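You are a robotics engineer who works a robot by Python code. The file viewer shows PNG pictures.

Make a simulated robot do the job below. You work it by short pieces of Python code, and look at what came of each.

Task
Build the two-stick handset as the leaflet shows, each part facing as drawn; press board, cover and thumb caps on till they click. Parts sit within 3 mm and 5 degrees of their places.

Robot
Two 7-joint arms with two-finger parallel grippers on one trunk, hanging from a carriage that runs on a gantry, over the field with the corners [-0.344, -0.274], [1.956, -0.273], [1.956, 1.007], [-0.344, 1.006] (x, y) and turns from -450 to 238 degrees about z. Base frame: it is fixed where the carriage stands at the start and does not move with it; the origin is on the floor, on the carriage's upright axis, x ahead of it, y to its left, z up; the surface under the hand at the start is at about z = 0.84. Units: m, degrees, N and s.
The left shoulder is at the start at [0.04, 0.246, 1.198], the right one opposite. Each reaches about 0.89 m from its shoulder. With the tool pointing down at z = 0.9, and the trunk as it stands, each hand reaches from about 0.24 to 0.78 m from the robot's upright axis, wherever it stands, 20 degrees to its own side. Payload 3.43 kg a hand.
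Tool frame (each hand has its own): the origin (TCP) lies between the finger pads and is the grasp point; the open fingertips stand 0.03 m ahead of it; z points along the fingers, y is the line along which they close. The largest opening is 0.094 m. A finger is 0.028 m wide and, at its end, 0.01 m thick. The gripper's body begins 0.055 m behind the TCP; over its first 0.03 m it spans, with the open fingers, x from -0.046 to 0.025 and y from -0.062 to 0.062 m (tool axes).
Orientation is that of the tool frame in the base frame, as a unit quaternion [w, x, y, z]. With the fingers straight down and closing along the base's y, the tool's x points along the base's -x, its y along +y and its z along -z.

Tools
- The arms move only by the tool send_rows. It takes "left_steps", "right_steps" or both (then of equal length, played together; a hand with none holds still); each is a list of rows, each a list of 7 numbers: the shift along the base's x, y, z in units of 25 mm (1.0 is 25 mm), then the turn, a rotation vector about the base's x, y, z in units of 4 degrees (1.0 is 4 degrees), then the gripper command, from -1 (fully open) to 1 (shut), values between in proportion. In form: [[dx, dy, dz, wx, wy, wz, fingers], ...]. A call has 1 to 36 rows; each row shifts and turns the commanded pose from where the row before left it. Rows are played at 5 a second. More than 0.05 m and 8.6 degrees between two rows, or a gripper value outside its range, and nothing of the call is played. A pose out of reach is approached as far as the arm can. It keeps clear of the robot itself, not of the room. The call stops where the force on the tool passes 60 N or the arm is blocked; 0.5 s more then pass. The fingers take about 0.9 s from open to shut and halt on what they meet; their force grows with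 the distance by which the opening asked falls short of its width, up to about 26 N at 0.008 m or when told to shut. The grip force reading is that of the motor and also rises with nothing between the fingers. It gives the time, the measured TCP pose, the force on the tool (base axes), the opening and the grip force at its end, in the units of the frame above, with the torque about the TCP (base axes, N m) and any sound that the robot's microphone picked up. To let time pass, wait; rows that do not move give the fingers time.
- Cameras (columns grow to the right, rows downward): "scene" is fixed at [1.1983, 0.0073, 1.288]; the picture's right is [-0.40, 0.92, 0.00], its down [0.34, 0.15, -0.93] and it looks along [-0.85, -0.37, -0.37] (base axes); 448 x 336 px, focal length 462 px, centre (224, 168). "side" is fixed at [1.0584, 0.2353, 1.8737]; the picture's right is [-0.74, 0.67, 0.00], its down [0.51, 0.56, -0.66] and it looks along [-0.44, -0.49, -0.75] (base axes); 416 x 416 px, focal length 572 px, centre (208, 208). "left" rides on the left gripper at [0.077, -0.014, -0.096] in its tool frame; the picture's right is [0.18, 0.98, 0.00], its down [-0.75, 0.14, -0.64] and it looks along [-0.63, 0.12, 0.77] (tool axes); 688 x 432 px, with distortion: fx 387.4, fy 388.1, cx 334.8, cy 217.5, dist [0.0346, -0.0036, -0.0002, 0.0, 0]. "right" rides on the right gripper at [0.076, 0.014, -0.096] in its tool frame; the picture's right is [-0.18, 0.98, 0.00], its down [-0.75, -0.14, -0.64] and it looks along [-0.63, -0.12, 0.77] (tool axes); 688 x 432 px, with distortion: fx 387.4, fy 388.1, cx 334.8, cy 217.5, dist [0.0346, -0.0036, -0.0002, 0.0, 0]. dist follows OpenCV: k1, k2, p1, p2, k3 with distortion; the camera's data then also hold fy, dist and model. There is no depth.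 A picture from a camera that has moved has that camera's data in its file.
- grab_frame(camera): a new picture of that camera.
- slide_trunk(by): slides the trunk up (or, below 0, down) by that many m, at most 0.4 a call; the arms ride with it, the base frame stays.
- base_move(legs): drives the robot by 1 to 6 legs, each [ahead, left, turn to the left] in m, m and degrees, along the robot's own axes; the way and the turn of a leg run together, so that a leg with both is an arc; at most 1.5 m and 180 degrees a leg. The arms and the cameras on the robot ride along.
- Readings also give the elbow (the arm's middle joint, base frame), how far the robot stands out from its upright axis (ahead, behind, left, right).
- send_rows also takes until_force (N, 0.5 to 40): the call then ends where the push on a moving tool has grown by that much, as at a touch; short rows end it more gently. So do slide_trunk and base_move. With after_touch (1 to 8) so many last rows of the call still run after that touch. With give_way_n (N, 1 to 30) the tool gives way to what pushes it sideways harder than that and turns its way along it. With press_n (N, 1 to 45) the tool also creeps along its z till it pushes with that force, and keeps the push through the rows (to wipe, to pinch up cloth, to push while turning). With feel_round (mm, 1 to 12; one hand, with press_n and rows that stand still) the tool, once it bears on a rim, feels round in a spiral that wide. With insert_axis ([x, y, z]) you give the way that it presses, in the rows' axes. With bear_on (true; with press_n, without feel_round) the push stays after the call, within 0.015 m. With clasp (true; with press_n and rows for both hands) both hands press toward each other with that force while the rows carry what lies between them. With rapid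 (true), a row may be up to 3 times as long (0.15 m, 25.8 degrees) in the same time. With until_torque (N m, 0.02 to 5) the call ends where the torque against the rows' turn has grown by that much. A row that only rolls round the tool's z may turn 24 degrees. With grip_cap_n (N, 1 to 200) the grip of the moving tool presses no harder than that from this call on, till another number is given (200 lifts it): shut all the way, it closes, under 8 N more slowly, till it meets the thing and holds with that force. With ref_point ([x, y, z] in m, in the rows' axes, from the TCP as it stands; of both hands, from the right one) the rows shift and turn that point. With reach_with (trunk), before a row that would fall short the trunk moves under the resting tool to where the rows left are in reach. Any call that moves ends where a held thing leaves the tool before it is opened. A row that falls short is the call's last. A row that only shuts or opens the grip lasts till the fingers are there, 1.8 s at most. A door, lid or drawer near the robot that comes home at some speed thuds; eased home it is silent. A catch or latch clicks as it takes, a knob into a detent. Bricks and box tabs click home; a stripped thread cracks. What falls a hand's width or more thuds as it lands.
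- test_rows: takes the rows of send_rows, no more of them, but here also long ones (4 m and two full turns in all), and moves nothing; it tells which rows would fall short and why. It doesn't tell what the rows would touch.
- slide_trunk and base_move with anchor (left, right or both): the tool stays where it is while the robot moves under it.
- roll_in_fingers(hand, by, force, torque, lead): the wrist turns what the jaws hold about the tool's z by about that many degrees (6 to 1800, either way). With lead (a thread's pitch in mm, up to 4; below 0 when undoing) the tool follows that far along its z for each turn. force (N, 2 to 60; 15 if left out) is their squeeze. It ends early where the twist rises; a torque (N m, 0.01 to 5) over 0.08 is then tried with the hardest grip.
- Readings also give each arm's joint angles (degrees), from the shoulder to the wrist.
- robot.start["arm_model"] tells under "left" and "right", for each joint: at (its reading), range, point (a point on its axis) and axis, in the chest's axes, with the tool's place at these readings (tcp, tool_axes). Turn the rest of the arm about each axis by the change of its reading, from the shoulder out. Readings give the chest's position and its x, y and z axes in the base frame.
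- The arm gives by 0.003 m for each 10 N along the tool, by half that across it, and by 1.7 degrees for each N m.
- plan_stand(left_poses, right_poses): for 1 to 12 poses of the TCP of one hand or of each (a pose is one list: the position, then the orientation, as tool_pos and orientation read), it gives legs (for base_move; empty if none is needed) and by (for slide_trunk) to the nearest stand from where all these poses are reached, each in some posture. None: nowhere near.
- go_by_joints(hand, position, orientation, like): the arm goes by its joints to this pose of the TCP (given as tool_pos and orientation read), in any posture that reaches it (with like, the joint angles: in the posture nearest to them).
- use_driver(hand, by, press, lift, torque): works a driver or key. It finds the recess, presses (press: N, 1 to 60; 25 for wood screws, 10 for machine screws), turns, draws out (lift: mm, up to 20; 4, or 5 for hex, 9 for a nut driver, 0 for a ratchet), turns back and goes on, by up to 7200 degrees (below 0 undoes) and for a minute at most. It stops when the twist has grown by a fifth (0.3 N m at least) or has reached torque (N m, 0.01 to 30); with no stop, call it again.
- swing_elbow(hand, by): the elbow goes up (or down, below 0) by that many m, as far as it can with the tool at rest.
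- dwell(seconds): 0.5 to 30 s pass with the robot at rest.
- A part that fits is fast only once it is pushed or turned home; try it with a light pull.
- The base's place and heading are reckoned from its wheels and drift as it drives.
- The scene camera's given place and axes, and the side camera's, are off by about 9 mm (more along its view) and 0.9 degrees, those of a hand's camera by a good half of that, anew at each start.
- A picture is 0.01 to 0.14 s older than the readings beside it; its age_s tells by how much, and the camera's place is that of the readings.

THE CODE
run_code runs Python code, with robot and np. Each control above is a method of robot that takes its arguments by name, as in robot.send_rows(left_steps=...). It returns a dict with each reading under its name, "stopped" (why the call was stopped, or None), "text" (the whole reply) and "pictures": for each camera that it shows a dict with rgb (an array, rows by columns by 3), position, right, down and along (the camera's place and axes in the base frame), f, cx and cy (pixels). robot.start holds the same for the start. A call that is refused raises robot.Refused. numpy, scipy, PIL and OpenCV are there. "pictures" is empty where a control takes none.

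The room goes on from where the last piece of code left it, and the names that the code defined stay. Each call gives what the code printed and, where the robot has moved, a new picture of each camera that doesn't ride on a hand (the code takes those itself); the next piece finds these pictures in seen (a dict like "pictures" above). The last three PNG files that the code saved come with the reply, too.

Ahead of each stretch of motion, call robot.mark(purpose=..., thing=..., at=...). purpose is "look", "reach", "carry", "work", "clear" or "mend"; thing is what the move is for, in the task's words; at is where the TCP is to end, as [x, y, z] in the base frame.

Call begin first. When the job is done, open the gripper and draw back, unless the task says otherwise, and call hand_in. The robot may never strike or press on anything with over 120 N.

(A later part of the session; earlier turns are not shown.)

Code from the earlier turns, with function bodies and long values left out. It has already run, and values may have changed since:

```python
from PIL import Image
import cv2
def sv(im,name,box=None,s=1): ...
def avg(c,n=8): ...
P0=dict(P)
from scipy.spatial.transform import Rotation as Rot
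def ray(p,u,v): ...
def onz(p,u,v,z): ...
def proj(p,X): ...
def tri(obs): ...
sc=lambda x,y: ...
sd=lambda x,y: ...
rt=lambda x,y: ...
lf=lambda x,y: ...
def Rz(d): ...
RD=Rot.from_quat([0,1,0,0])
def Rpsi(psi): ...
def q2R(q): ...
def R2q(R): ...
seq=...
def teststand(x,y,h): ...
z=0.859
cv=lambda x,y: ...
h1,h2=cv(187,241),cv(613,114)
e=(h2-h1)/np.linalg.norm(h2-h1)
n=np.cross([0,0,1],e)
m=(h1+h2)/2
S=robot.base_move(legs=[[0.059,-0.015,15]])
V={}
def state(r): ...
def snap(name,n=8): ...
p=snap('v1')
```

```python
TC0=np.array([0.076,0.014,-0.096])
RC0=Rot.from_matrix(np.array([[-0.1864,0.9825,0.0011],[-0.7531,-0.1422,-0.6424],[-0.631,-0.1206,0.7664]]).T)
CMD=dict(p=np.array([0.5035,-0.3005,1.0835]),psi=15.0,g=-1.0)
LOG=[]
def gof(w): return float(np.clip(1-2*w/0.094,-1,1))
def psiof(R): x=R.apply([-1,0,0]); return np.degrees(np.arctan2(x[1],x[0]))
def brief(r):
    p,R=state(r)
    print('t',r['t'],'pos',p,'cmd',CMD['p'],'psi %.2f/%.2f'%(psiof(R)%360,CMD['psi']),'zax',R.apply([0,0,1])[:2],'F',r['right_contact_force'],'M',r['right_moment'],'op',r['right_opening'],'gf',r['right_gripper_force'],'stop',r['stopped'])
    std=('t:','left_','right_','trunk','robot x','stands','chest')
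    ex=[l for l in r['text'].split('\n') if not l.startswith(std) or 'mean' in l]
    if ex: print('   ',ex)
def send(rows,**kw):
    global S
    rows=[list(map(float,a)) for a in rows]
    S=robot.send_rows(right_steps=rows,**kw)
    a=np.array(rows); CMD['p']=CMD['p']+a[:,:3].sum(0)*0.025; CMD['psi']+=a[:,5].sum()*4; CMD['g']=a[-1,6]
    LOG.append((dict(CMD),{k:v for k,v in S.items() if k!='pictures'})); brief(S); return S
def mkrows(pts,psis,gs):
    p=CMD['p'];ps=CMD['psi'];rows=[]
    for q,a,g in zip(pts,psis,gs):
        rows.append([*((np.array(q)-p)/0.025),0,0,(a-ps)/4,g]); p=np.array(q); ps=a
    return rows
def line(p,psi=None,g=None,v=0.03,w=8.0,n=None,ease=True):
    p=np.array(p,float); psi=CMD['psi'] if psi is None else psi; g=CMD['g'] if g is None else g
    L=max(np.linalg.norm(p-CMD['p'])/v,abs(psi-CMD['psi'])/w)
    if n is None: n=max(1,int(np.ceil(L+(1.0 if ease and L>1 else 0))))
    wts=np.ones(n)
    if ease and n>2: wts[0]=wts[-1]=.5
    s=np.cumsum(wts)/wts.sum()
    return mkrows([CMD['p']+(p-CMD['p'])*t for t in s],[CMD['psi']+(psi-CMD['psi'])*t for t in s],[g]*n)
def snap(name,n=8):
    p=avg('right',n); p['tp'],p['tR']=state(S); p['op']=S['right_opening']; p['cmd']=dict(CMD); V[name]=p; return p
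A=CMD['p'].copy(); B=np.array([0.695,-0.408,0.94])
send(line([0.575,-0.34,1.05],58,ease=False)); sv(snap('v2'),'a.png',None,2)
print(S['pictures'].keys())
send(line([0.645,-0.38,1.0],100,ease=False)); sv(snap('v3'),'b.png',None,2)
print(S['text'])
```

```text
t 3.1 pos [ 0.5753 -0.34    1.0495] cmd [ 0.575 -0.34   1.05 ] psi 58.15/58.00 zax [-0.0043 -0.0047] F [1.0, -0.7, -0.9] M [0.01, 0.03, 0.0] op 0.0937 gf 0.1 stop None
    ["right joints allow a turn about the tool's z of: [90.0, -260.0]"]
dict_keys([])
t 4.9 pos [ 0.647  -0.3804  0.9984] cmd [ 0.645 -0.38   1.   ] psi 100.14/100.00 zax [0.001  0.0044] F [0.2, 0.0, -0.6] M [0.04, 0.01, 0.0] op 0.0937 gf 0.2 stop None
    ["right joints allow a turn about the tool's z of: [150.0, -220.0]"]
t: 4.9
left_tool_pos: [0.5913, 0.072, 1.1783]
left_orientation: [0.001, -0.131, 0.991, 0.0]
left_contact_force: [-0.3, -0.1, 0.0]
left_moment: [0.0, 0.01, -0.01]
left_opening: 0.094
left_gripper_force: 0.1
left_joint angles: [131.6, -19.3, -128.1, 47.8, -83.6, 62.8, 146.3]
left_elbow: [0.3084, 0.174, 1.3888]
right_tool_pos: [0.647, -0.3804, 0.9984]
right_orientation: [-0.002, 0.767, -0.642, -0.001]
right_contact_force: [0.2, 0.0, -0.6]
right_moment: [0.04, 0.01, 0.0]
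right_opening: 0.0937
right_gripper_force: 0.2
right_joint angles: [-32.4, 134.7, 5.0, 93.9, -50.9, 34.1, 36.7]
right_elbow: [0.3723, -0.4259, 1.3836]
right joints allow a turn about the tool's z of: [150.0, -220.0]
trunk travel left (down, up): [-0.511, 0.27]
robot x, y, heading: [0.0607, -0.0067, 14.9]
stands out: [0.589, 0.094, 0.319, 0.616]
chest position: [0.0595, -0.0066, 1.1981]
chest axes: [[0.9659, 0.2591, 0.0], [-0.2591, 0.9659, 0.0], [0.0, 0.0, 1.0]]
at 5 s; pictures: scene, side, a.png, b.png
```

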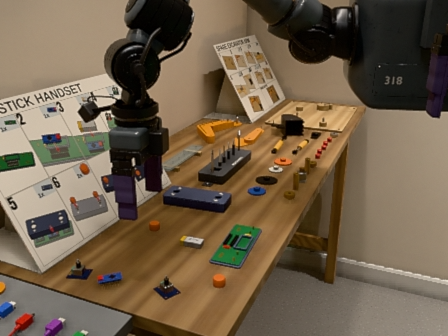

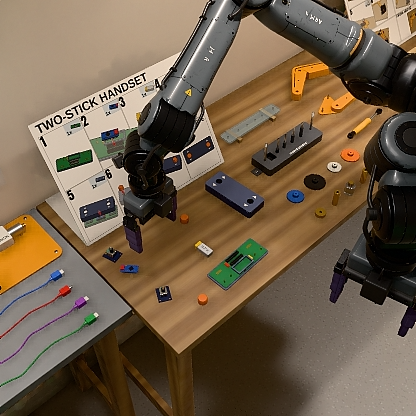

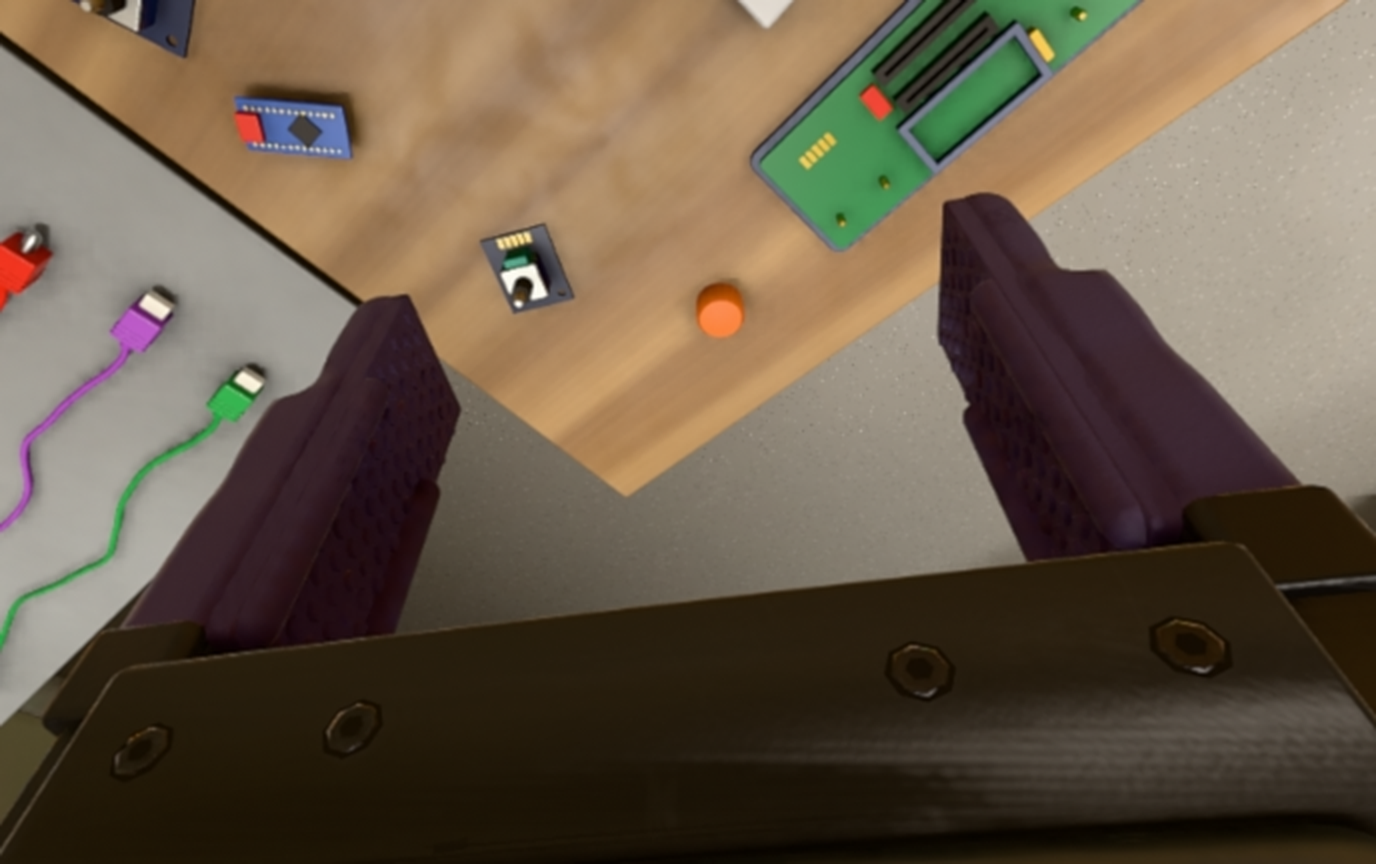

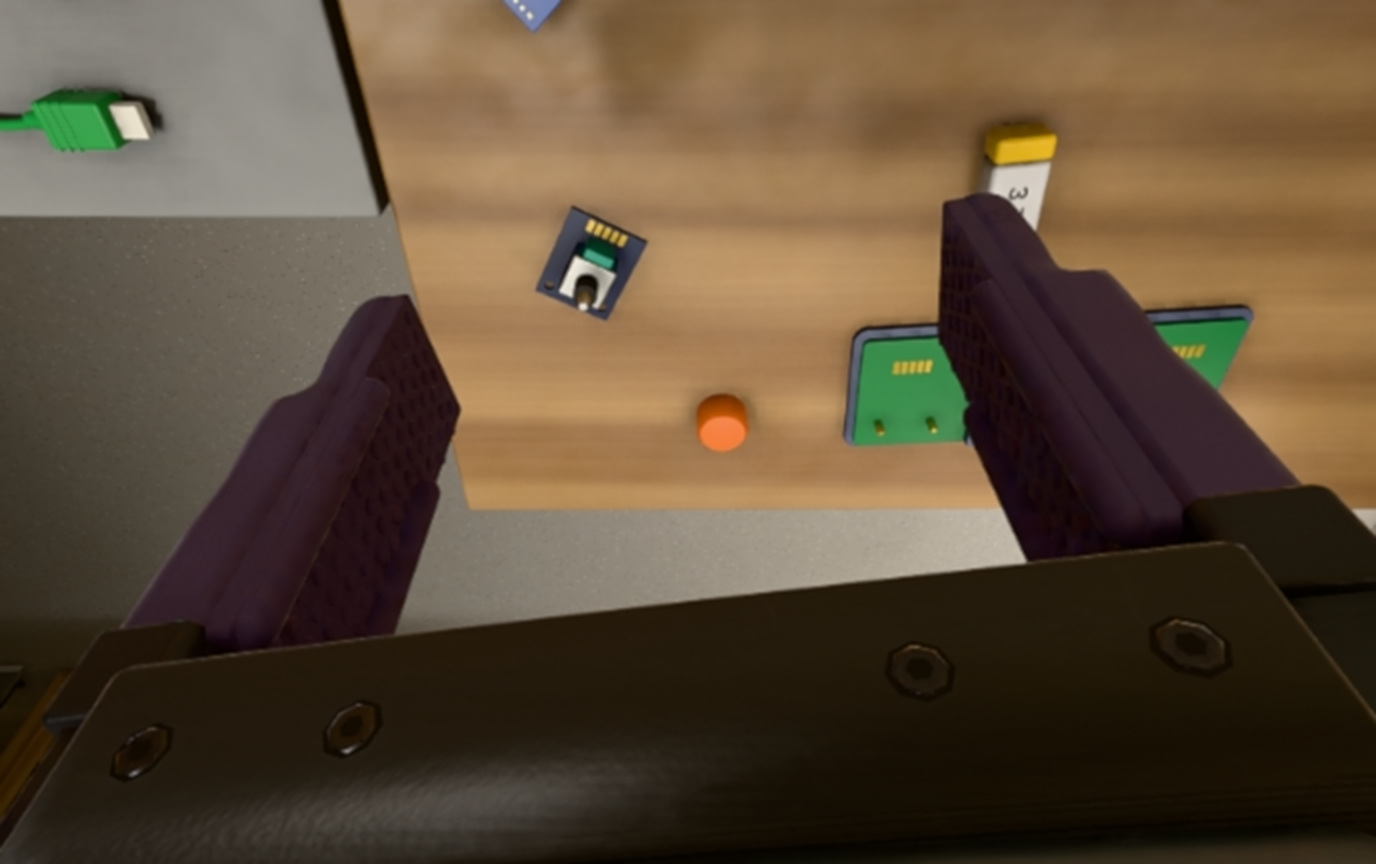

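```python
def px(v,x,y,s=2,o=(0,0)): return (V[v],o[0]+x/s-.5,o[1]+y/s-.5)
c=np.array([onz(*px('v2',*a),0.849) for a in [(235,97),(343,106),(351,158),(246,150)]])
print(c,c.mean(0)); e=c[1]-c[0]+c[2]-c[3]; print(np.degrees(np.arctan2(e[1],e[0])),np.linalg.norm(e)/2,np.linalg.norm(c[3]-c[0]+c[2]-c[1])/2)
for nm,o in {'pad':[('v1',711,174),('v2',818,151),('v3',912,367)],'capB':[('v1',751,326),('v2',720,316),('v3',723,430)],'corner':[('v1',818,488),('v2',627,497),('v3',469,509)],'sB':[('v1',594,355),('v2',545,224),('v3',648,241)]}.items():
    ob=[px(*a) for a in o]; print(nm,*tri(ob),[onz(*a,0.842)[:2] for a in ob])
for k in V:
    q=V[k]; print(q['tR'].inv().apply(q['position']-q['tp']))
```

```text
[[ 0.6978 -0.44    0.849 ]
 [ 0.6717 -0.4126  0.849 ]
 [ 0.686  -0.4002  0.849 ]
 [ 0.7125 -0.428   0.849 ]] [ 0.692  -0.4202  0.849 ]
133.6236902549191 0.03809730790829123 0.018958225353566924
pad [ 0.554  -0.2806  0.8441] [0.002, 0.0004, 0.0015] [array([ 0.5563, -0.279 ]), array([ 0.5539, -0.2801]), array([ 0.5525, -0.2806])]
capB [ 0.6273 -0.2523  0.8478] [0.0015, 0.0002, 0.0013] [array([ 0.6322, -0.2503]), array([ 0.6292, -0.2496]), array([ 0.6261, -0.2487])]
corner [ 0.7456 -0.1927  0.8348] [0.0019, 0.001, 0.0015] [array([ 0.7414, -0.1942]), array([ 0.7394, -0.1972]), array([ 0.742, -0.202])]
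sB [ 0.657  -0.331   0.8373] [0.0022, 0.0005, 0.002] [array([ 0.6559, -0.3294]), array([ 0.6544, -0.3318]), array([ 0.6557, -0.3352])]
[ 0.0762  0.013  -0.0957]
[ 0.0758  0.0148 -0.0959]
[ 0.0778  0.0136 -0.0951]
[ 0.0768  0.0138 -0.0971]
at 5 s; pictures: none, as the robot has not moved
```

```python
send(line([0.693,-0.415,0.925],134,gof(0.045))); sv(snap('v4'),'a.png',None,2)
```

```text
t 6.6 pos [ 0.6935 -0.4155  0.9247] cmd [ 0.693 -0.415  0.925] psi 133.84/134.00 zax [-0.0055  0.0024] F [0.5, -0.2, 0.1] M [-0.02, -0.02, 0.0] op 0.0448 gf 0.0 stop None
    ["right joints allow a turn about the tool's z of: [190.0, -190.0]"]
at 7 s; pictures: scene, side, a.png
```

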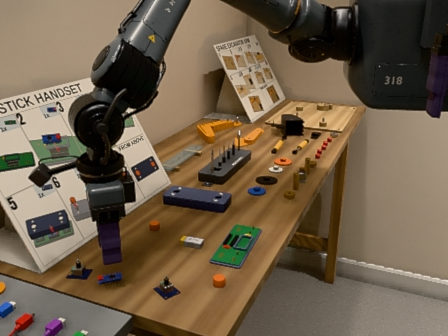

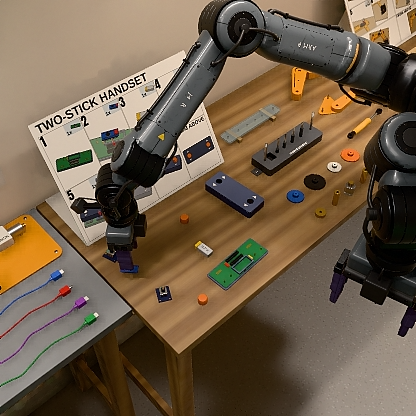

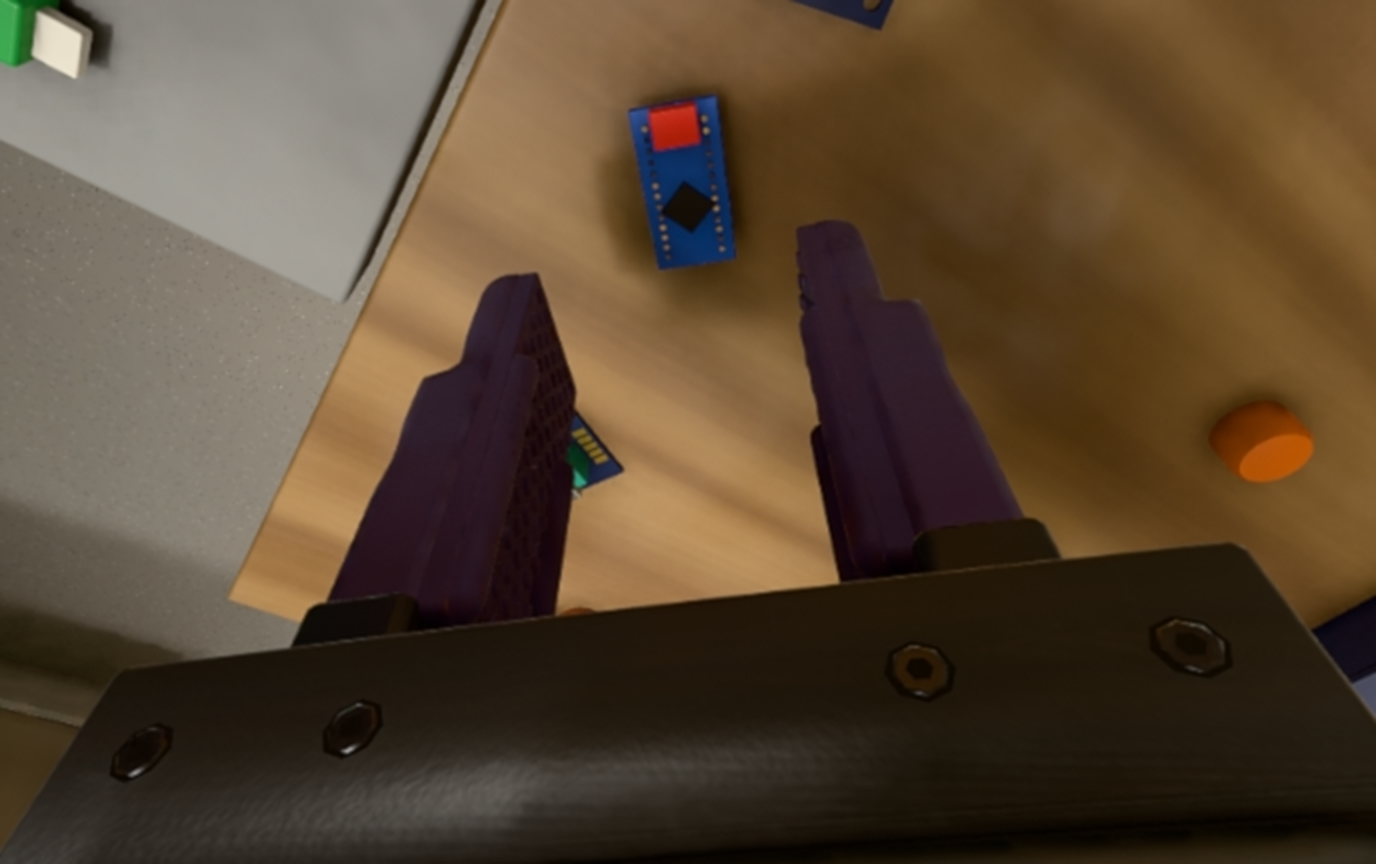

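```python
from PIL import ImageDraw
from scipy.ndimage import map_coordinates, gaussian_filter
def crop(p,u,v,r,s,gam=1.0,ry=None):
    ry=r if ry is None else ry
    M=np.array([[1/s,0,u-r],[0,1/s,v-ry]],float)
    im=cv2.warpAffine(p['rgb'],M,(int(2*r*s),int(2*ry*s)),flags=cv2.INTER_CUBIC|cv2.WARP_INVERSE_MAP)
    if gam!=1: im=(255*(im/255.)**gam).astype(np.uint8)
    return Image.fromarray(im)
def montage(items,name,r=8,s=10,cols=8,gam=0.7):
    w=2*r*s; rows=(len(items)+cols-1)//cols; I=Image.new('RGB',(cols*(w+2),rows*(w+2)))
    for i,(lab,p,u,v) in enumerate(items):
        c=crop(p,u,v,r,s,gam); d=ImageDraw.Draw(c); m=r*s
        for a,b in [(-12,-4),(4,12)]: d.line([m+a,m,m+b,m],fill=(0,255,255)); d.line([m,m+a,m,m+b],fill=(0,255,255))
        d.point([m,m],fill=(255,0,0)); d.text((2,2),lab,fill=(255,255,0)); I.paste(c,((i%cols)*(w+2),(i//cols)*(w+2)))
    I.save(name)
def samp(p,U):
    if 'fl' not in p: p['fl']=p['rgb'].astype(float)
    if 'sp' not in p:
        from scipy.ndimage import spline_filter
        p['sp']=[spline_filter(p['fl'][...,c]) for c in range(3)]
    return np.stack([map_coordinates(p['sp'][c],[U[...,1],U[...,0]],order=3,prefilter=False,mode='nearest') for c in range(3)],-1)
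def edgepts(p,Q,N,w=2.5,col=None):
    t=np.arange(-w,w+1e-6,0.05); U=Q[:,None,:]+t[None,:,None]*N[:,None,:]
    D=samp(p,U+0.6*N[:,None,:])-samp(p,U-0.6*N[:,None,:])
    G=np.linalg.norm(D,axis=-1) if col is None else D@np.array(col,float)
    k=G.argmax(1); ok=(k>0)&(k<len(t)-1)
    return Q+t[k][:,None]*N,ok,G.max(1)
def fitline(p,a,b,w=2.5,m=2.5,col=None):
    a=np.array(a,float);b=np.array(b,float);L=np.linalg.norm(b-a);e=(b-a)/L;n=np.array([-e[1],e[0]])
    s=np.arange(m,L-m,0.7);Q=a+s[:,None]*e
    E,ok,g=edgepts(p,Q,np.tile(n,(len(Q),1)),w,col);E=E[ok]
    vx,vy,x,y=cv2.fitLine(E.astype(np.float32),cv2.DIST_L1,0,0.01,0.01).ravel()
    return np.cross([x,y,1],[x+vx,y+vy,1]).astype(float)
def inter(l1,l2): x=np.cross(l1,l2); return x[:2]/x[2]
def h2(a): return np.array(a,float)/2-.5
def corner(v,a,c,b): p=V[v]; return inter(fitline(p,h2(a),h2(c)),fitline(p,h2(c),h2(b)))
def poly(v,pts,col=None,w=2.5):
    p=V[v];q=[h2(a) for a in pts];n=len(q)
    for it in range(2):
        L=[fitline(p,q[i],q[(i+1)%n],w,col=col) for i in range(n)]; q=[inter(L[i-1],L[i]) for i in range(n)]
    return q
def blob(v,c,r,fn):
    p=V[v];c=h2(c);yy,xx=np.mgrid[:432,:688];I=p['rgb'].astype(float);F=fn(I[...,0],I[...,1],I[...,2])
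    for it in range(3):
        W=np.clip(F,0,1)*((xx-c[0])**2+(yy-c[1])**2<r*r); c=np.array([(W*xx).sum(),(W*yy).sum()])/W.sum()
    return c
OB={}
def add(n,v,u): OB.setdefault(n,{})[v]=np.array(u,float)
add('tc','v1',corner('v1',(740,485),(818,488),(835,425)));add('tc','v2',corner('v2',(570,454),(627,497),(690,454)))
add('tc','v3',corner('v3',(457,455),(469,509),(540,509)));add('tc','v4',corner('v4',(256,540),(229,598),(295,617)))
for v,pts in {'v2':[(235,97),(343,106),(351,158),(246,150)],'v4':[(716,96),(736,260),(659,269),(628,110)]}.items():
    for i,u in enumerate(poly(v,pts,col=(-1,0,1) if v=='v4' else None)): add('bl%d'%i,v,u)
add('bl2','v3',corner('v3',(503,0),(533,32),(563,0)))
for v,pts in {'v1':[(569,391),(594,355),(652,383),(628,419)],'v2':[(481,240),(545,224),(574,297),(513,313)],'v3':[(572,207),(648,241),(606,321),(536,290)]}.items():
    for i,u in enumerate(poly(v,pts,col=(-1,0,0.5),w=1.8)): add('sb%d'%i,v,u)
add('sb1','v4',corner('v4',(585,422),(624,469),(588,488)))
add('sa','v2',corner('v2',(145,35),(186,57),(195,5)));add('sa','v4',corner('v4',(810,7),(880,29),(893,2)))
org=lambda R,G,B:((R-G)/(R+1)-0.36)/0.06
for v,c,r in [('v1',(751,322),16),('v2',(720,310),18),('v3',(722,422),19)]: add('capB',v,blob(v,c,r,org))
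add('capA','v4',blob('v4',(1262,442),30,org));add('capA','start',blob('start',(637,377),16,org))
for n,d in {'pad':{'v1':(711,174),'v2':(818,151),'v3':(912,367)},'spad':{'v1':(585,377),'v2':(514,241),'v3':(607,234),'v4':(590,445)},
 'usb':{'v1':(524,557),'v2':(250,380),'v3':(130,120),'v4':(58,45)},'gc':{'v1':(579,477),'v3':(380,215),'v4':(342,301)},'red':{'v1':(716,114),'v2':(876,103)},'chip':{'v2':(305,131),'v4':(688,207)}}.items():
    for v,u in d.items(): add(n,v,h2(u))
FG=[('v3',1,-1,h2((408,295))),('v3',-1,-1,h2((461,408))),('v2',1,1,h2((944,202))),('v2',-1,1,h2((939,343))),('v4',1,-1,h2((537,273))),('v4',-1,-1,h2((577,392))),('v4',1,1,h2((797,228)))]
montage([(n+' '+v,V[v],*u) for n in OB for v,u in OB[n].items()]+[('F'+v,V[v],*u) for v,_,_,u in FG],'a.png',r=14,s=6,cols=9)
```

```text
at 7 s; pictures: a.png
```

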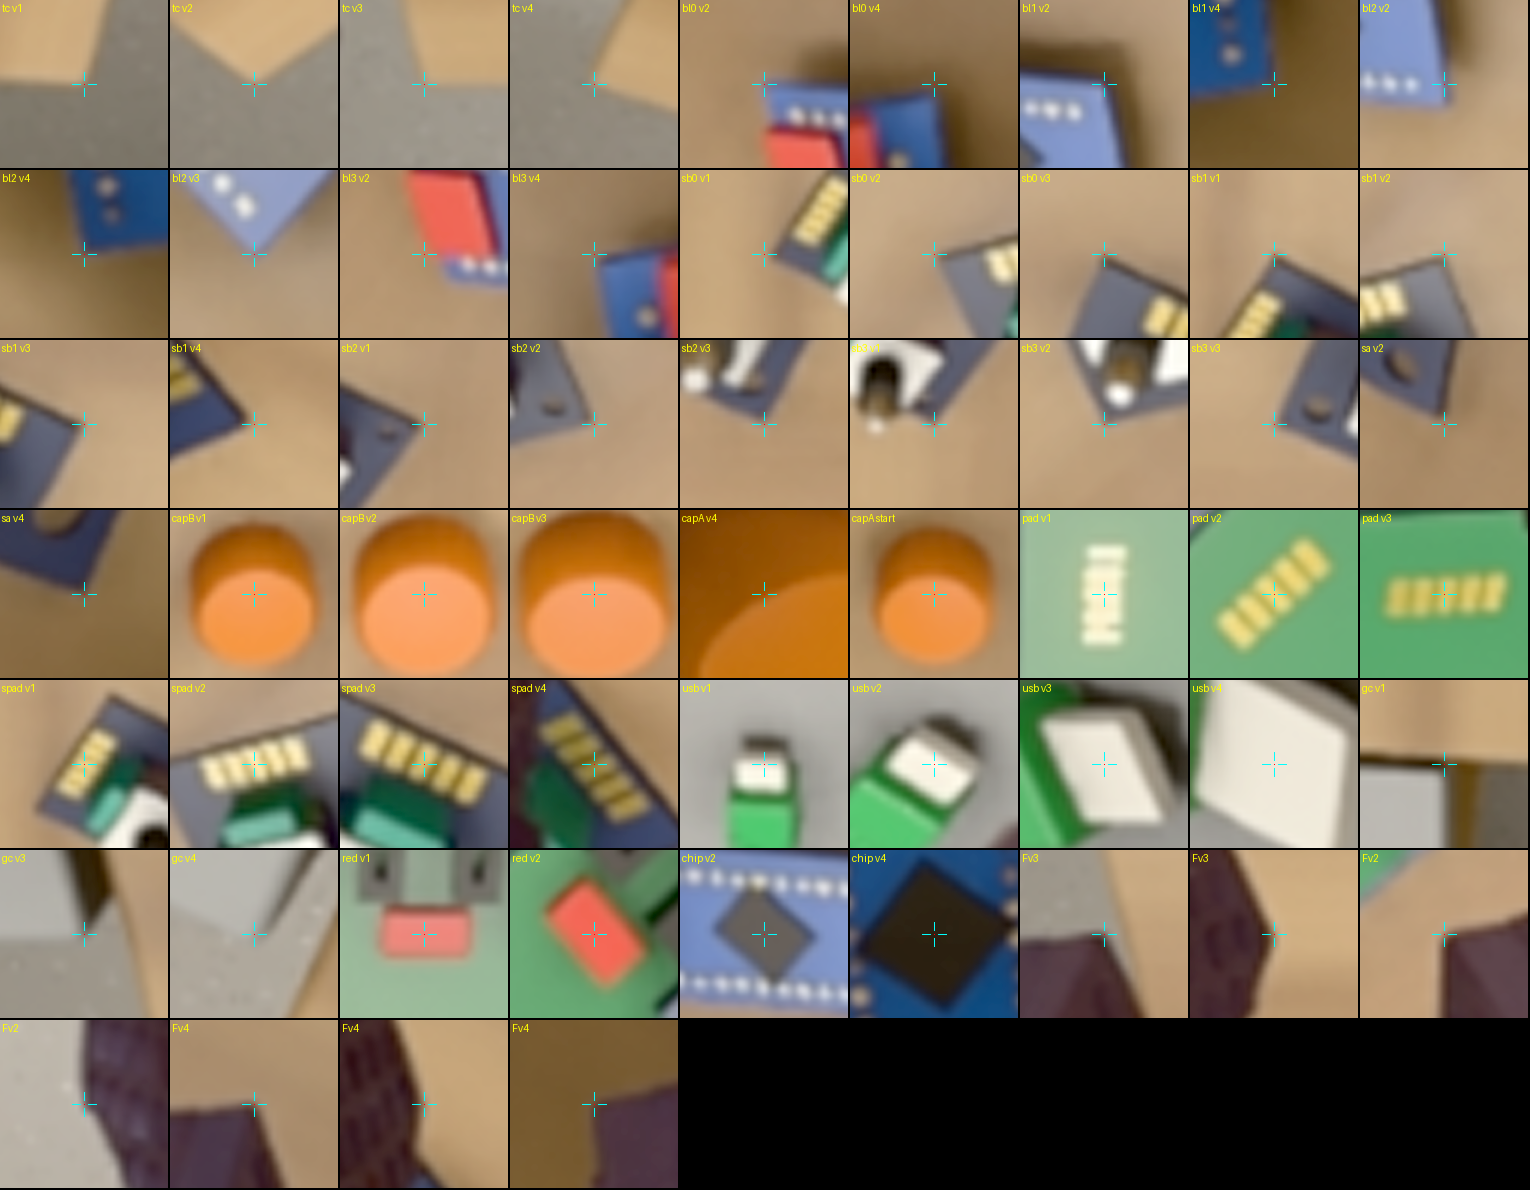

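```python
from scipy.optimize import least_squares
del OB['bl3']['v2']; OB['bl2']['v2']+=[1,3.6]
def prior(v):
    q=V[v]; Rc=Rot.from_matrix(np.array([q['right'],q['down'],q['along']]).T); R2=Rc*RC0.inv()
    p2=q['position']-R2.apply(TC0)
    return (q['tp']+p2)/2, Rot.concatenate([q['tR'],R2]).mean()
def mkcam(v,tp,tR,tc,rc):
    q=V[v]; M=(tR*rc).as_matrix()
    return dict(position=tp+tR.apply(tc),right=M[:,0],down=M[:,1],along=M[:,2],f=q['f'],fy=q['fy'],cx=q['cx']-.5,cy=q['cy']-.5,dist=q['dist'],rgb=q['rgb'])
I3=Rot.identity()
def BA(usef=True,verbose=True):
    global TC,RC,POSE,PT
    names=[n for n in OB if len(OB[n])>1]; views=sorted({v for n in names for v in OB[n]}); pr={v:prior(v) for v in views}
    X0=np.array([tri([(V[v],*u) for v,u in OB[n].items()])[0] for n in names])
    def un(x):
        x=x*1e-3; tc=TC0+x[:3]; rc=Rot.from_rotvec(x[3:6])*RC0; fp=x[6:10]
        ps={v:(pr[v][0]+x[10+6*i:13+6*i],Rot.from_rotvec(x[13+6*i:16+6*i])*pr[v][1]) for i,v in enumerate(views)}
        return tc,rc,fp,ps,X0+x[10+6*len(views):].reshape(-1,3)
    def res(x,out=False):
        tc,rc,fp,ps,X=un(x); cams={v:mkcam(v,*ps[v],tc,rc) for v in views}
        r=[x[:3]/4,x[3:6]/7,x[6:10]/[2,0.7,0.7,1.0]]
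        for i,v in enumerate(views): k=3 if v=='start' else 1; r+=[x[10+6*i:13+6*i]/0.5/k,x[13+6*i:16+6*i]/1.5/np.array([1,1,k])]
        for n,Xn in zip(names,X):
            for v,u in OB[n].items():
                e=proj(cams[v],Xn)[0]-u; r.append(e/0.5)
                if out and np.abs(e).max()>0.8: print(n,v,e)
        if usef:
            for v,sx,sy,u in FG:
                e=proj(mkcam(v,np.zeros(3),I3,tc,rc),[sx*(0.013+fp[0])+fp[3],sy*(V[v]['op']/2+fp[1]),0.03+fp[2]])[0]-u; r.append(e/np.array([.7,.7 if sx>0 else 2]))
                if out: print('F',v,sx,sy,e)
        return np.concatenate(r)
    s=least_squares(res,np.zeros(10+6*len(views)+X0.size),loss='soft_l1',f_scale=2)
    TC,RC,fp,POSE,X=un(s.x); PT=dict(zip(names,X)); sd=np.sqrt(np.diag(np.linalg.inv(s.jac.T@s.jac)))
    print('cost',s.cost,'x',s.x[:10],'sd',sd[:10])
    if verbose:
        res(s.x,True)
        for i,v in enumerate(views): print(v,s.x[10+6*i:16+6*i])
        for n in names: print(n,PT[n])
BA(False);BA(True)
```

```text
cost 150.79085793073932 x [-0.4225 -2.5414  0.3153  8.7509 -1.6751 -6.1666 -0.      0.     -0.     -0.    ] sd [1.5015 1.4914 4.0006 3.3053 2.9964 6.0846 2.     0.7    0.7    1.    ]
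sa v2 [ -0.6929 -34.389 ]
sa v4 [-1.0018  0.4015]
start [ 0.2981  1.9576 -0.0976  0.3994 -0.0558  2.5669]
v1 [ 0.3519  0.1211  0.2289 -0.1817 -1.4309  0.1133]
v2 [-0.2427 -0.7004  0.4594 -0.8521  0.6074 -2.8715]
v3 [-0.0325 -0.1145 -0.1384 -0.2906 -0.3223  1.5541]
v4 [-0.097   0.4172 -0.5661  0.1361  0.0995  0.6032]
tc [ 0.7454 -0.1969  0.8418]
bl0 [ 0.703  -0.4413  0.8508]
bl1 [ 0.6769 -0.4137  0.8511]
bl2 [ 0.6906 -0.4008  0.851 ]
sb0 [ 0.6845 -0.3469  0.8442]
sb1 [ 0.659  -0.3331  0.8429]
sb2 [ 0.6757 -0.3004  0.8427]
sb3 [ 0.7011 -0.3142  0.8441]
sa [ 0.6832 -0.4681  0.8517]
capB [ 0.6301 -0.2548  0.8468]
capA [ 0.5121 -0.4483  0.845 ]
pad [ 0.5579 -0.2832  0.847 ]
spad [ 0.6738 -0.3367  0.844 ]
usb [ 0.8165 -0.3746  0.8496]
gc [ 0.7524 -0.3404  0.839 ]
red [ 0.532  -0.2843  0.8496]
chip [ 0.6941 -0.4182  0.852 ]
cost 154.72011925032825 x [-0.6833  0.2491  1.5177 10.451  -0.5411  2.2841  0.5479  0.6857 -0.0345  0.4072] sd [1.0597 0.4283 1.1108 2.6302 2.7363 2.3724 0.2632 0.2803 0.6908 0.8246]
sa v2 [ -0.6851 -34.4949]
sa v4 [-1.0017  0.3974]
F v3 1 -1 [-0.0346 -0.1798]
F v3 -1 -1 [0.3104 0.9064]
F v2 1 1 [0.3372 0.0959]
F v2 -1 1 [ 0.0466 -2.3581]
F v4 1 -1 [ 0.0031 -0.0121]
F v4 -1 -1 [0.1077 0.3212]
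F v4 1 1 [-0.2839  0.1702]
start [ 0.3291  2.0898 -0.1039  0.42   -0.0625  2.6876]
v1 [ 0.0995 -0.057   0.2277 -0.4813 -1.2098 -0.0388]
v2 [-0.1517 -0.9291  0.4863 -0.8951  0.3975 -3.6749]
v3 [ 0.1907 -0.0934 -0.0908 -0.2219 -0.5037  1.2453]
v4 [-0.1753  0.833  -0.6713  0.0079  0.3645  0.7339]
tc [ 0.7458 -0.1976  0.8401]
bl0 [ 0.7012 -0.4422  0.849 ]
bl1 [ 0.6753 -0.4142  0.8492]
bl2 [ 0.6891 -0.4014  0.8491]
sb0 [ 0.6835 -0.3474  0.8424]
sb1 [ 0.658  -0.3333  0.841 ]
sb2 [ 0.675  -0.3006  0.8409]
sb3 [ 0.7004 -0.3147  0.8423]
sa [ 0.6811 -0.4689  0.8498]
capB [ 0.6298 -0.2546  0.845 ]
capA [ 0.5113 -0.4478  0.844 ]
pad [ 0.5572 -0.2824  0.8452]
spad [ 0.6729 -0.337   0.8421]
usb [ 0.8157 -0.3762  0.8479]
gc [ 0.7517 -0.3413  0.8371]
red [ 0.5312 -0.2834  0.8481]
chip [ 0.6925 -0.4189  0.8502]
at 7 s; pictures: none, as the robot has not moved
```

```python
del OB['sa']; BA(True,False)
def cam(v):
    ps=POSE[v] if v in POSE else prior(v); return mkcam(v,*ps,TC,RC)
def zoom(p,u0,v0,u1,v1,s,name=None,gam=0.8,pts=None,lines=None):
    I=crop(p,(u0+u1)/2,(v0+v1)/2,(u1-u0)/2,s,gam,(v1-v0)/2); d=ImageDraw.Draw(I)
    f=lambda u:((u[0]-u0)*s,(u[1]-v0)*s)
    for u in (pts if pts is not None else []):
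        x,y=f(u); d.line([x-5,y,x+5,y],fill=(0,255,255)); d.line([x,y-5,x,y+5],fill=(0,255,255))
    for L in (lines or []): d.line([f(u) for u in L],fill=(255,0,255))
    if name: I.save(name)
    return I
zoom(V['v2'],370,0,580,130,7,'a.png'); zoom(V['v1'],320,0,430,120,9,'b.png'); zoom(P0['scene'],60,215,270,305,7,'c.png')
```

```text
cost 14.405097167819322 x [-0.1777 -0.1222  1.3677  7.6691 -1.2513  2.058   0.5691  0.7301 -0.0327  0.7164] sd [1.0576 0.4172 1.1086 2.5726 2.6928 2.3113 0.2654 0.2793 0.6907 0.8358]
at 7 s; pictures: a.png, b.png, c.png
```

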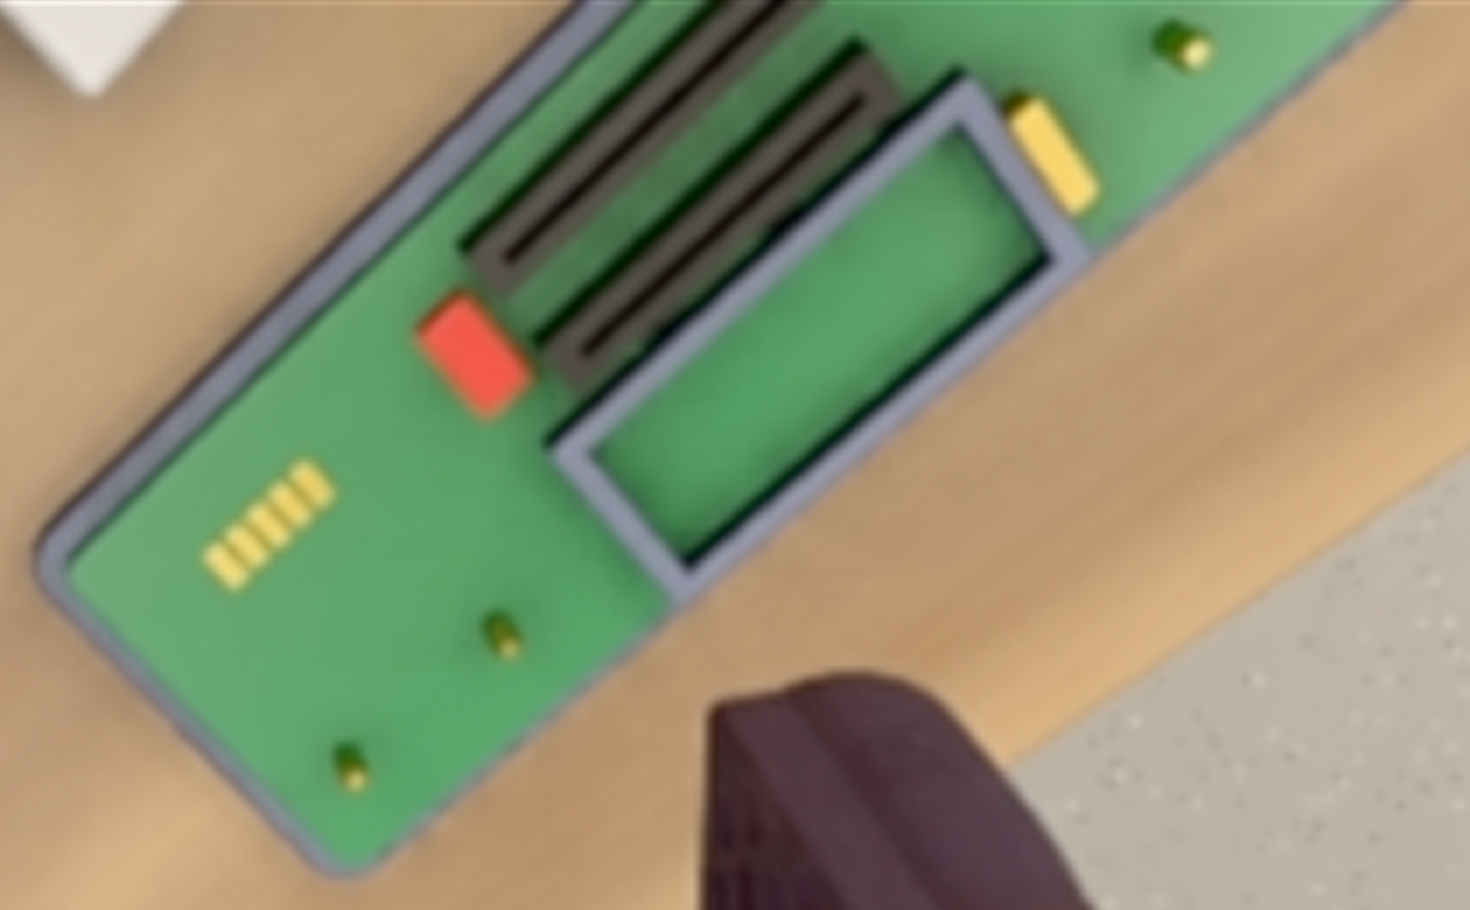

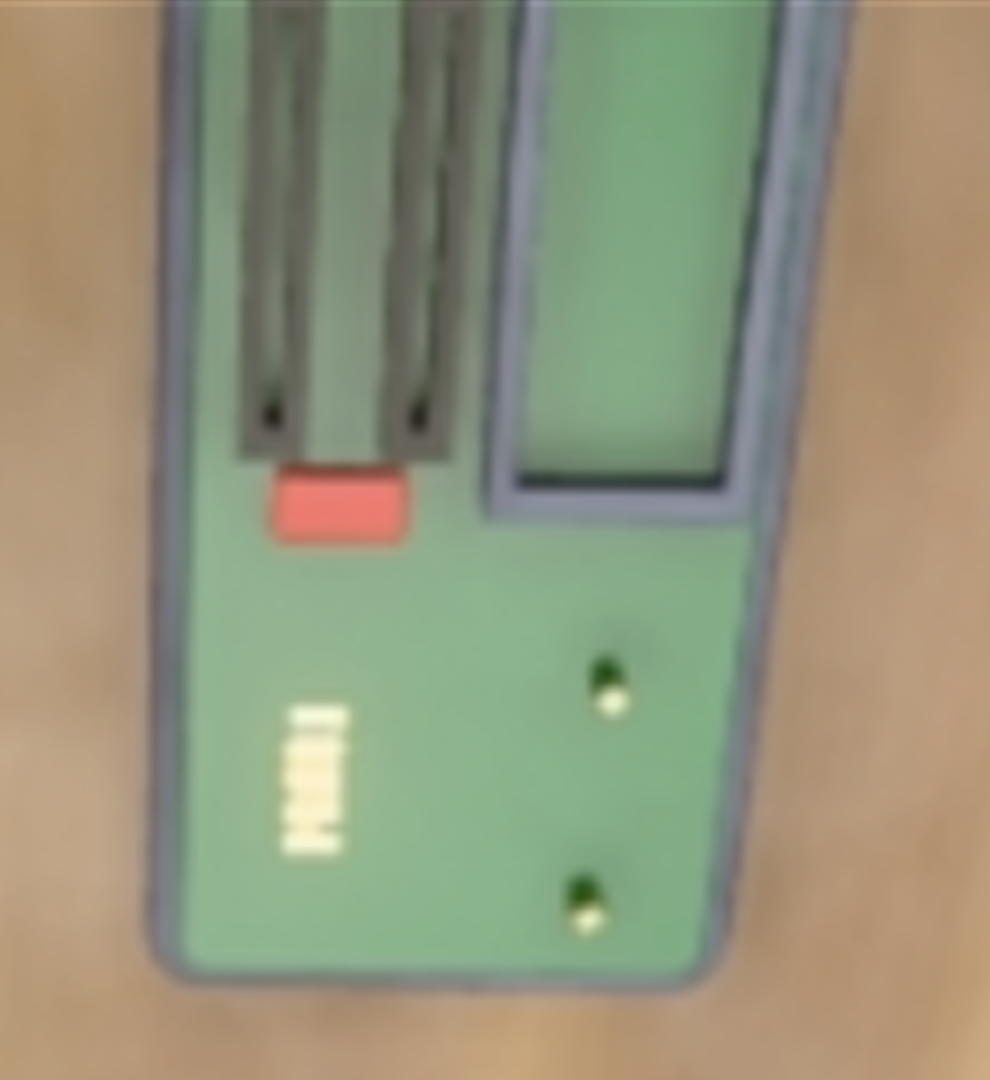

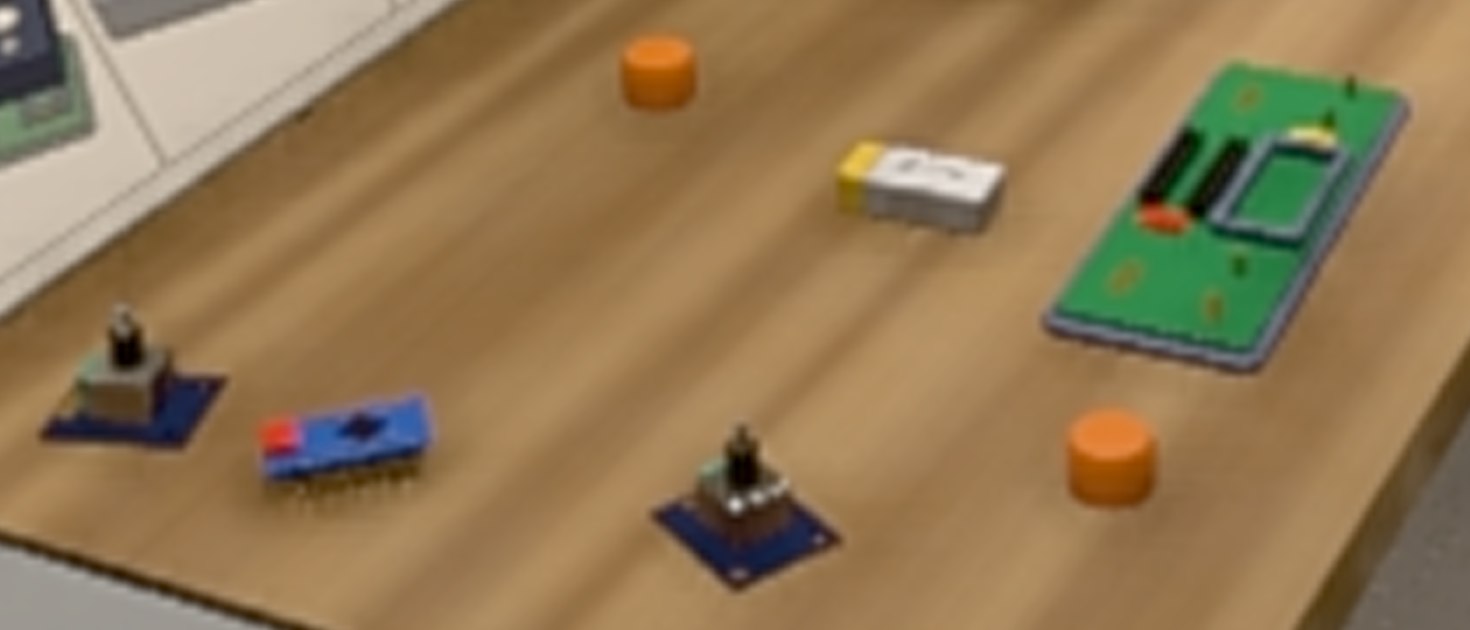

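```python
z2=lambda x,y:(370+x/7,y/7); z1=lambda x,y:(320+x/9,y/9)
for n,a,b in [('cr_o',(549,447),(485,518)),('cr_i++',(689,571),(724,491)),('cr_i+-',(588,455),(515,490)),('h1-',(463,252),(237,461)),('h1+',(502,301),(303,461)),('h2-',(537,348),(380,461)),('h2+',(575,396),(449,461)),('pg3',(508,648),(612,701)),('pg4',(356,779),(588,918)),('red',(476,358),(340,508)),('pad',(270,525),(314,780))]:
    add(n,'v2',z2(*a)); add(n,'v1',z1(*b))
BA(True,True)
zoom(V['v4'],290,30,400,150,8,'a.png',gam=0.6)
for a in [(505,263),(581,357),(866,95),(858,45),(902,103)]: print(a,onz(cam('v2'),*z2(*a),0.849))
```

```text
cost 16.906085854861523 x [-0.1049 -0.0864  1.415   7.8224 -1.7476  2.3301  0.5634  0.7269 -0.0354  0.7443] sd [1.0556 0.4175 1.1086 2.5727 2.6646 2.3138 0.2659 0.2794 0.6908 0.8373]
F v3 1 -1 [-0.0165 -0.0009]
F v3 -1 -1 [0.362  1.0505]
F v2 1 1 [ 0.2846 -0.0545]
F v2 -1 1 [-0.0178 -2.5818]
F v4 1 -1 [0.0158 0.0855]
F v4 -1 -1 [0.1355 0.3756]
F v4 1 1 [-0.1794  0.0864]
start [ 0.2258  1.2965 -0.0713  0.2894 -0.0429  1.8173]
v1 [-0.1432 -0.1335  0.1258 -0.5914 -0.5611  0.5279]
v2 [ 0.0112 -0.6582  0.1315 -0.3606  0.3967 -4.2618]
v3 [ 0.1882  0.0665  0.0787 -0.0254 -0.7728  0.9327]
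v4 [-0.0798  0.5524 -0.3445 -0.1375  0.6308  0.3885]
tc [ 0.7461 -0.1967  0.8392]
bl0 [ 0.7011 -0.4423  0.8474]
bl1 [ 0.675  -0.4141  0.8481]
bl2 [ 0.689  -0.4013  0.848 ]
sb0 [ 0.6835 -0.347   0.8415]
sb1 [ 0.6578 -0.3329  0.8403]
sb2 [ 0.6749 -0.3001  0.8401]
sb3 [ 0.7004 -0.3142  0.8414]
capB [ 0.6295 -0.254   0.8446]
capA [ 0.5107 -0.4483  0.8445]
pad [ 0.5568 -0.282   0.8452]
spad [ 0.6727 -0.3366  0.8413]
usb [ 0.8168 -0.3758  0.846 ]
gc [ 0.752  -0.3409  0.8359]
red [ 0.5306 -0.2826  0.848 ]
chip [ 0.6924 -0.4188  0.8489]
cr_o [ 0.5301 -0.2696  0.8484]
cr_i++ [ 0.526  -0.2484  0.8492]
cr_i+- [ 0.5273 -0.2671  0.85  ]
h1- [ 0.5261 -0.2929  0.8505]
h1+ [ 0.5256 -0.2868  0.8514]
h2- [ 0.5255 -0.2798  0.8499]
h2+ [ 0.5251 -0.2735  0.8505]
pg3 [ 0.5447 -0.2556  0.8515]
pg4 [ 0.5656 -0.2546  0.8519]
(505, 263) [ 0.5235 -0.2888  0.849 ]
(581, 357) [ 0.5227 -0.2757  0.849 ]
(866, 95) [ 0.4898 -0.2778  0.849 ]
(858, 45) [ 0.4883 -0.2823  0.849 ]
(902, 103) [ 0.4876 -0.2748  0.849 ]
at 7 s; pictures: a.png
```

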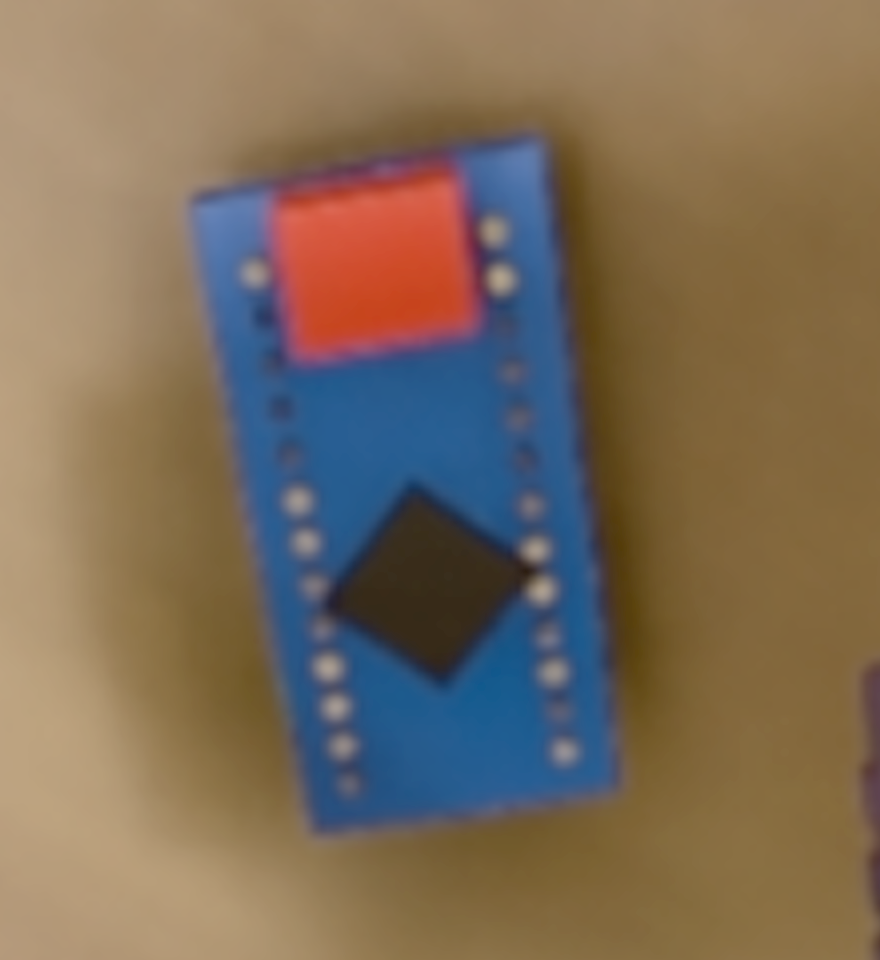

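```python
def hd(e): return np.degrees(np.arctan2(e[1],e[0]))%360
z4=lambda x,y:(290+x/8,30+y/8)
for n,a in [('pinA',(493,232)),('pinB',(565,751)),('pinC',(349,784)),('pinD',(255,273))]: add(n,'v4',z4(*a))
c=np.array([onz(cam('v4'),*OB[n]['v4'],0.8485) for n in ['pinA','pinB','pinC','pinD']]); e=c[1]-c[0]+c[2]-c[3]
print(c.mean(0),hd(e),np.linalg.norm(e)/2,np.linalg.norm(c[0]-c[3]+c[1]-c[2])/2,POSE['v4'][0],psiof(POSE['v4'][1]))
robot.mark(purpose='reach',thing='board',at=[0.695,-0.4215,0.875])
send(line([0.6948,-0.4215,0.8755],133,gof(0.033),v=0.015)); sv(snap('v5'),'a.png',None,2); zoom(V['v5'],270,90,420,230,7,'b.png',gam=0.6)
```

```text
[ 0.6947 -0.4213  0.8485] 132.73964651887815 0.03047816458361353 0.013032555145549967 [ 0.6936 -0.4162  0.9248] 133.9486943297481
t 8.0 pos [ 0.6955 -0.4204  0.874 ] cmd [ 0.6948 -0.4215  0.8755] psi 133.33/133.00 zax [0.0024 0.0055] F [-0.2, 0.2, -0.2] M [0.01, -0.03, 0.02] op 0.0326 gf 0.1 stop None
    ["right joints allow a turn about the tool's z of: [180.0, -190.0]"]
at 8 s; pictures: scene, side, a.png, b.png
```

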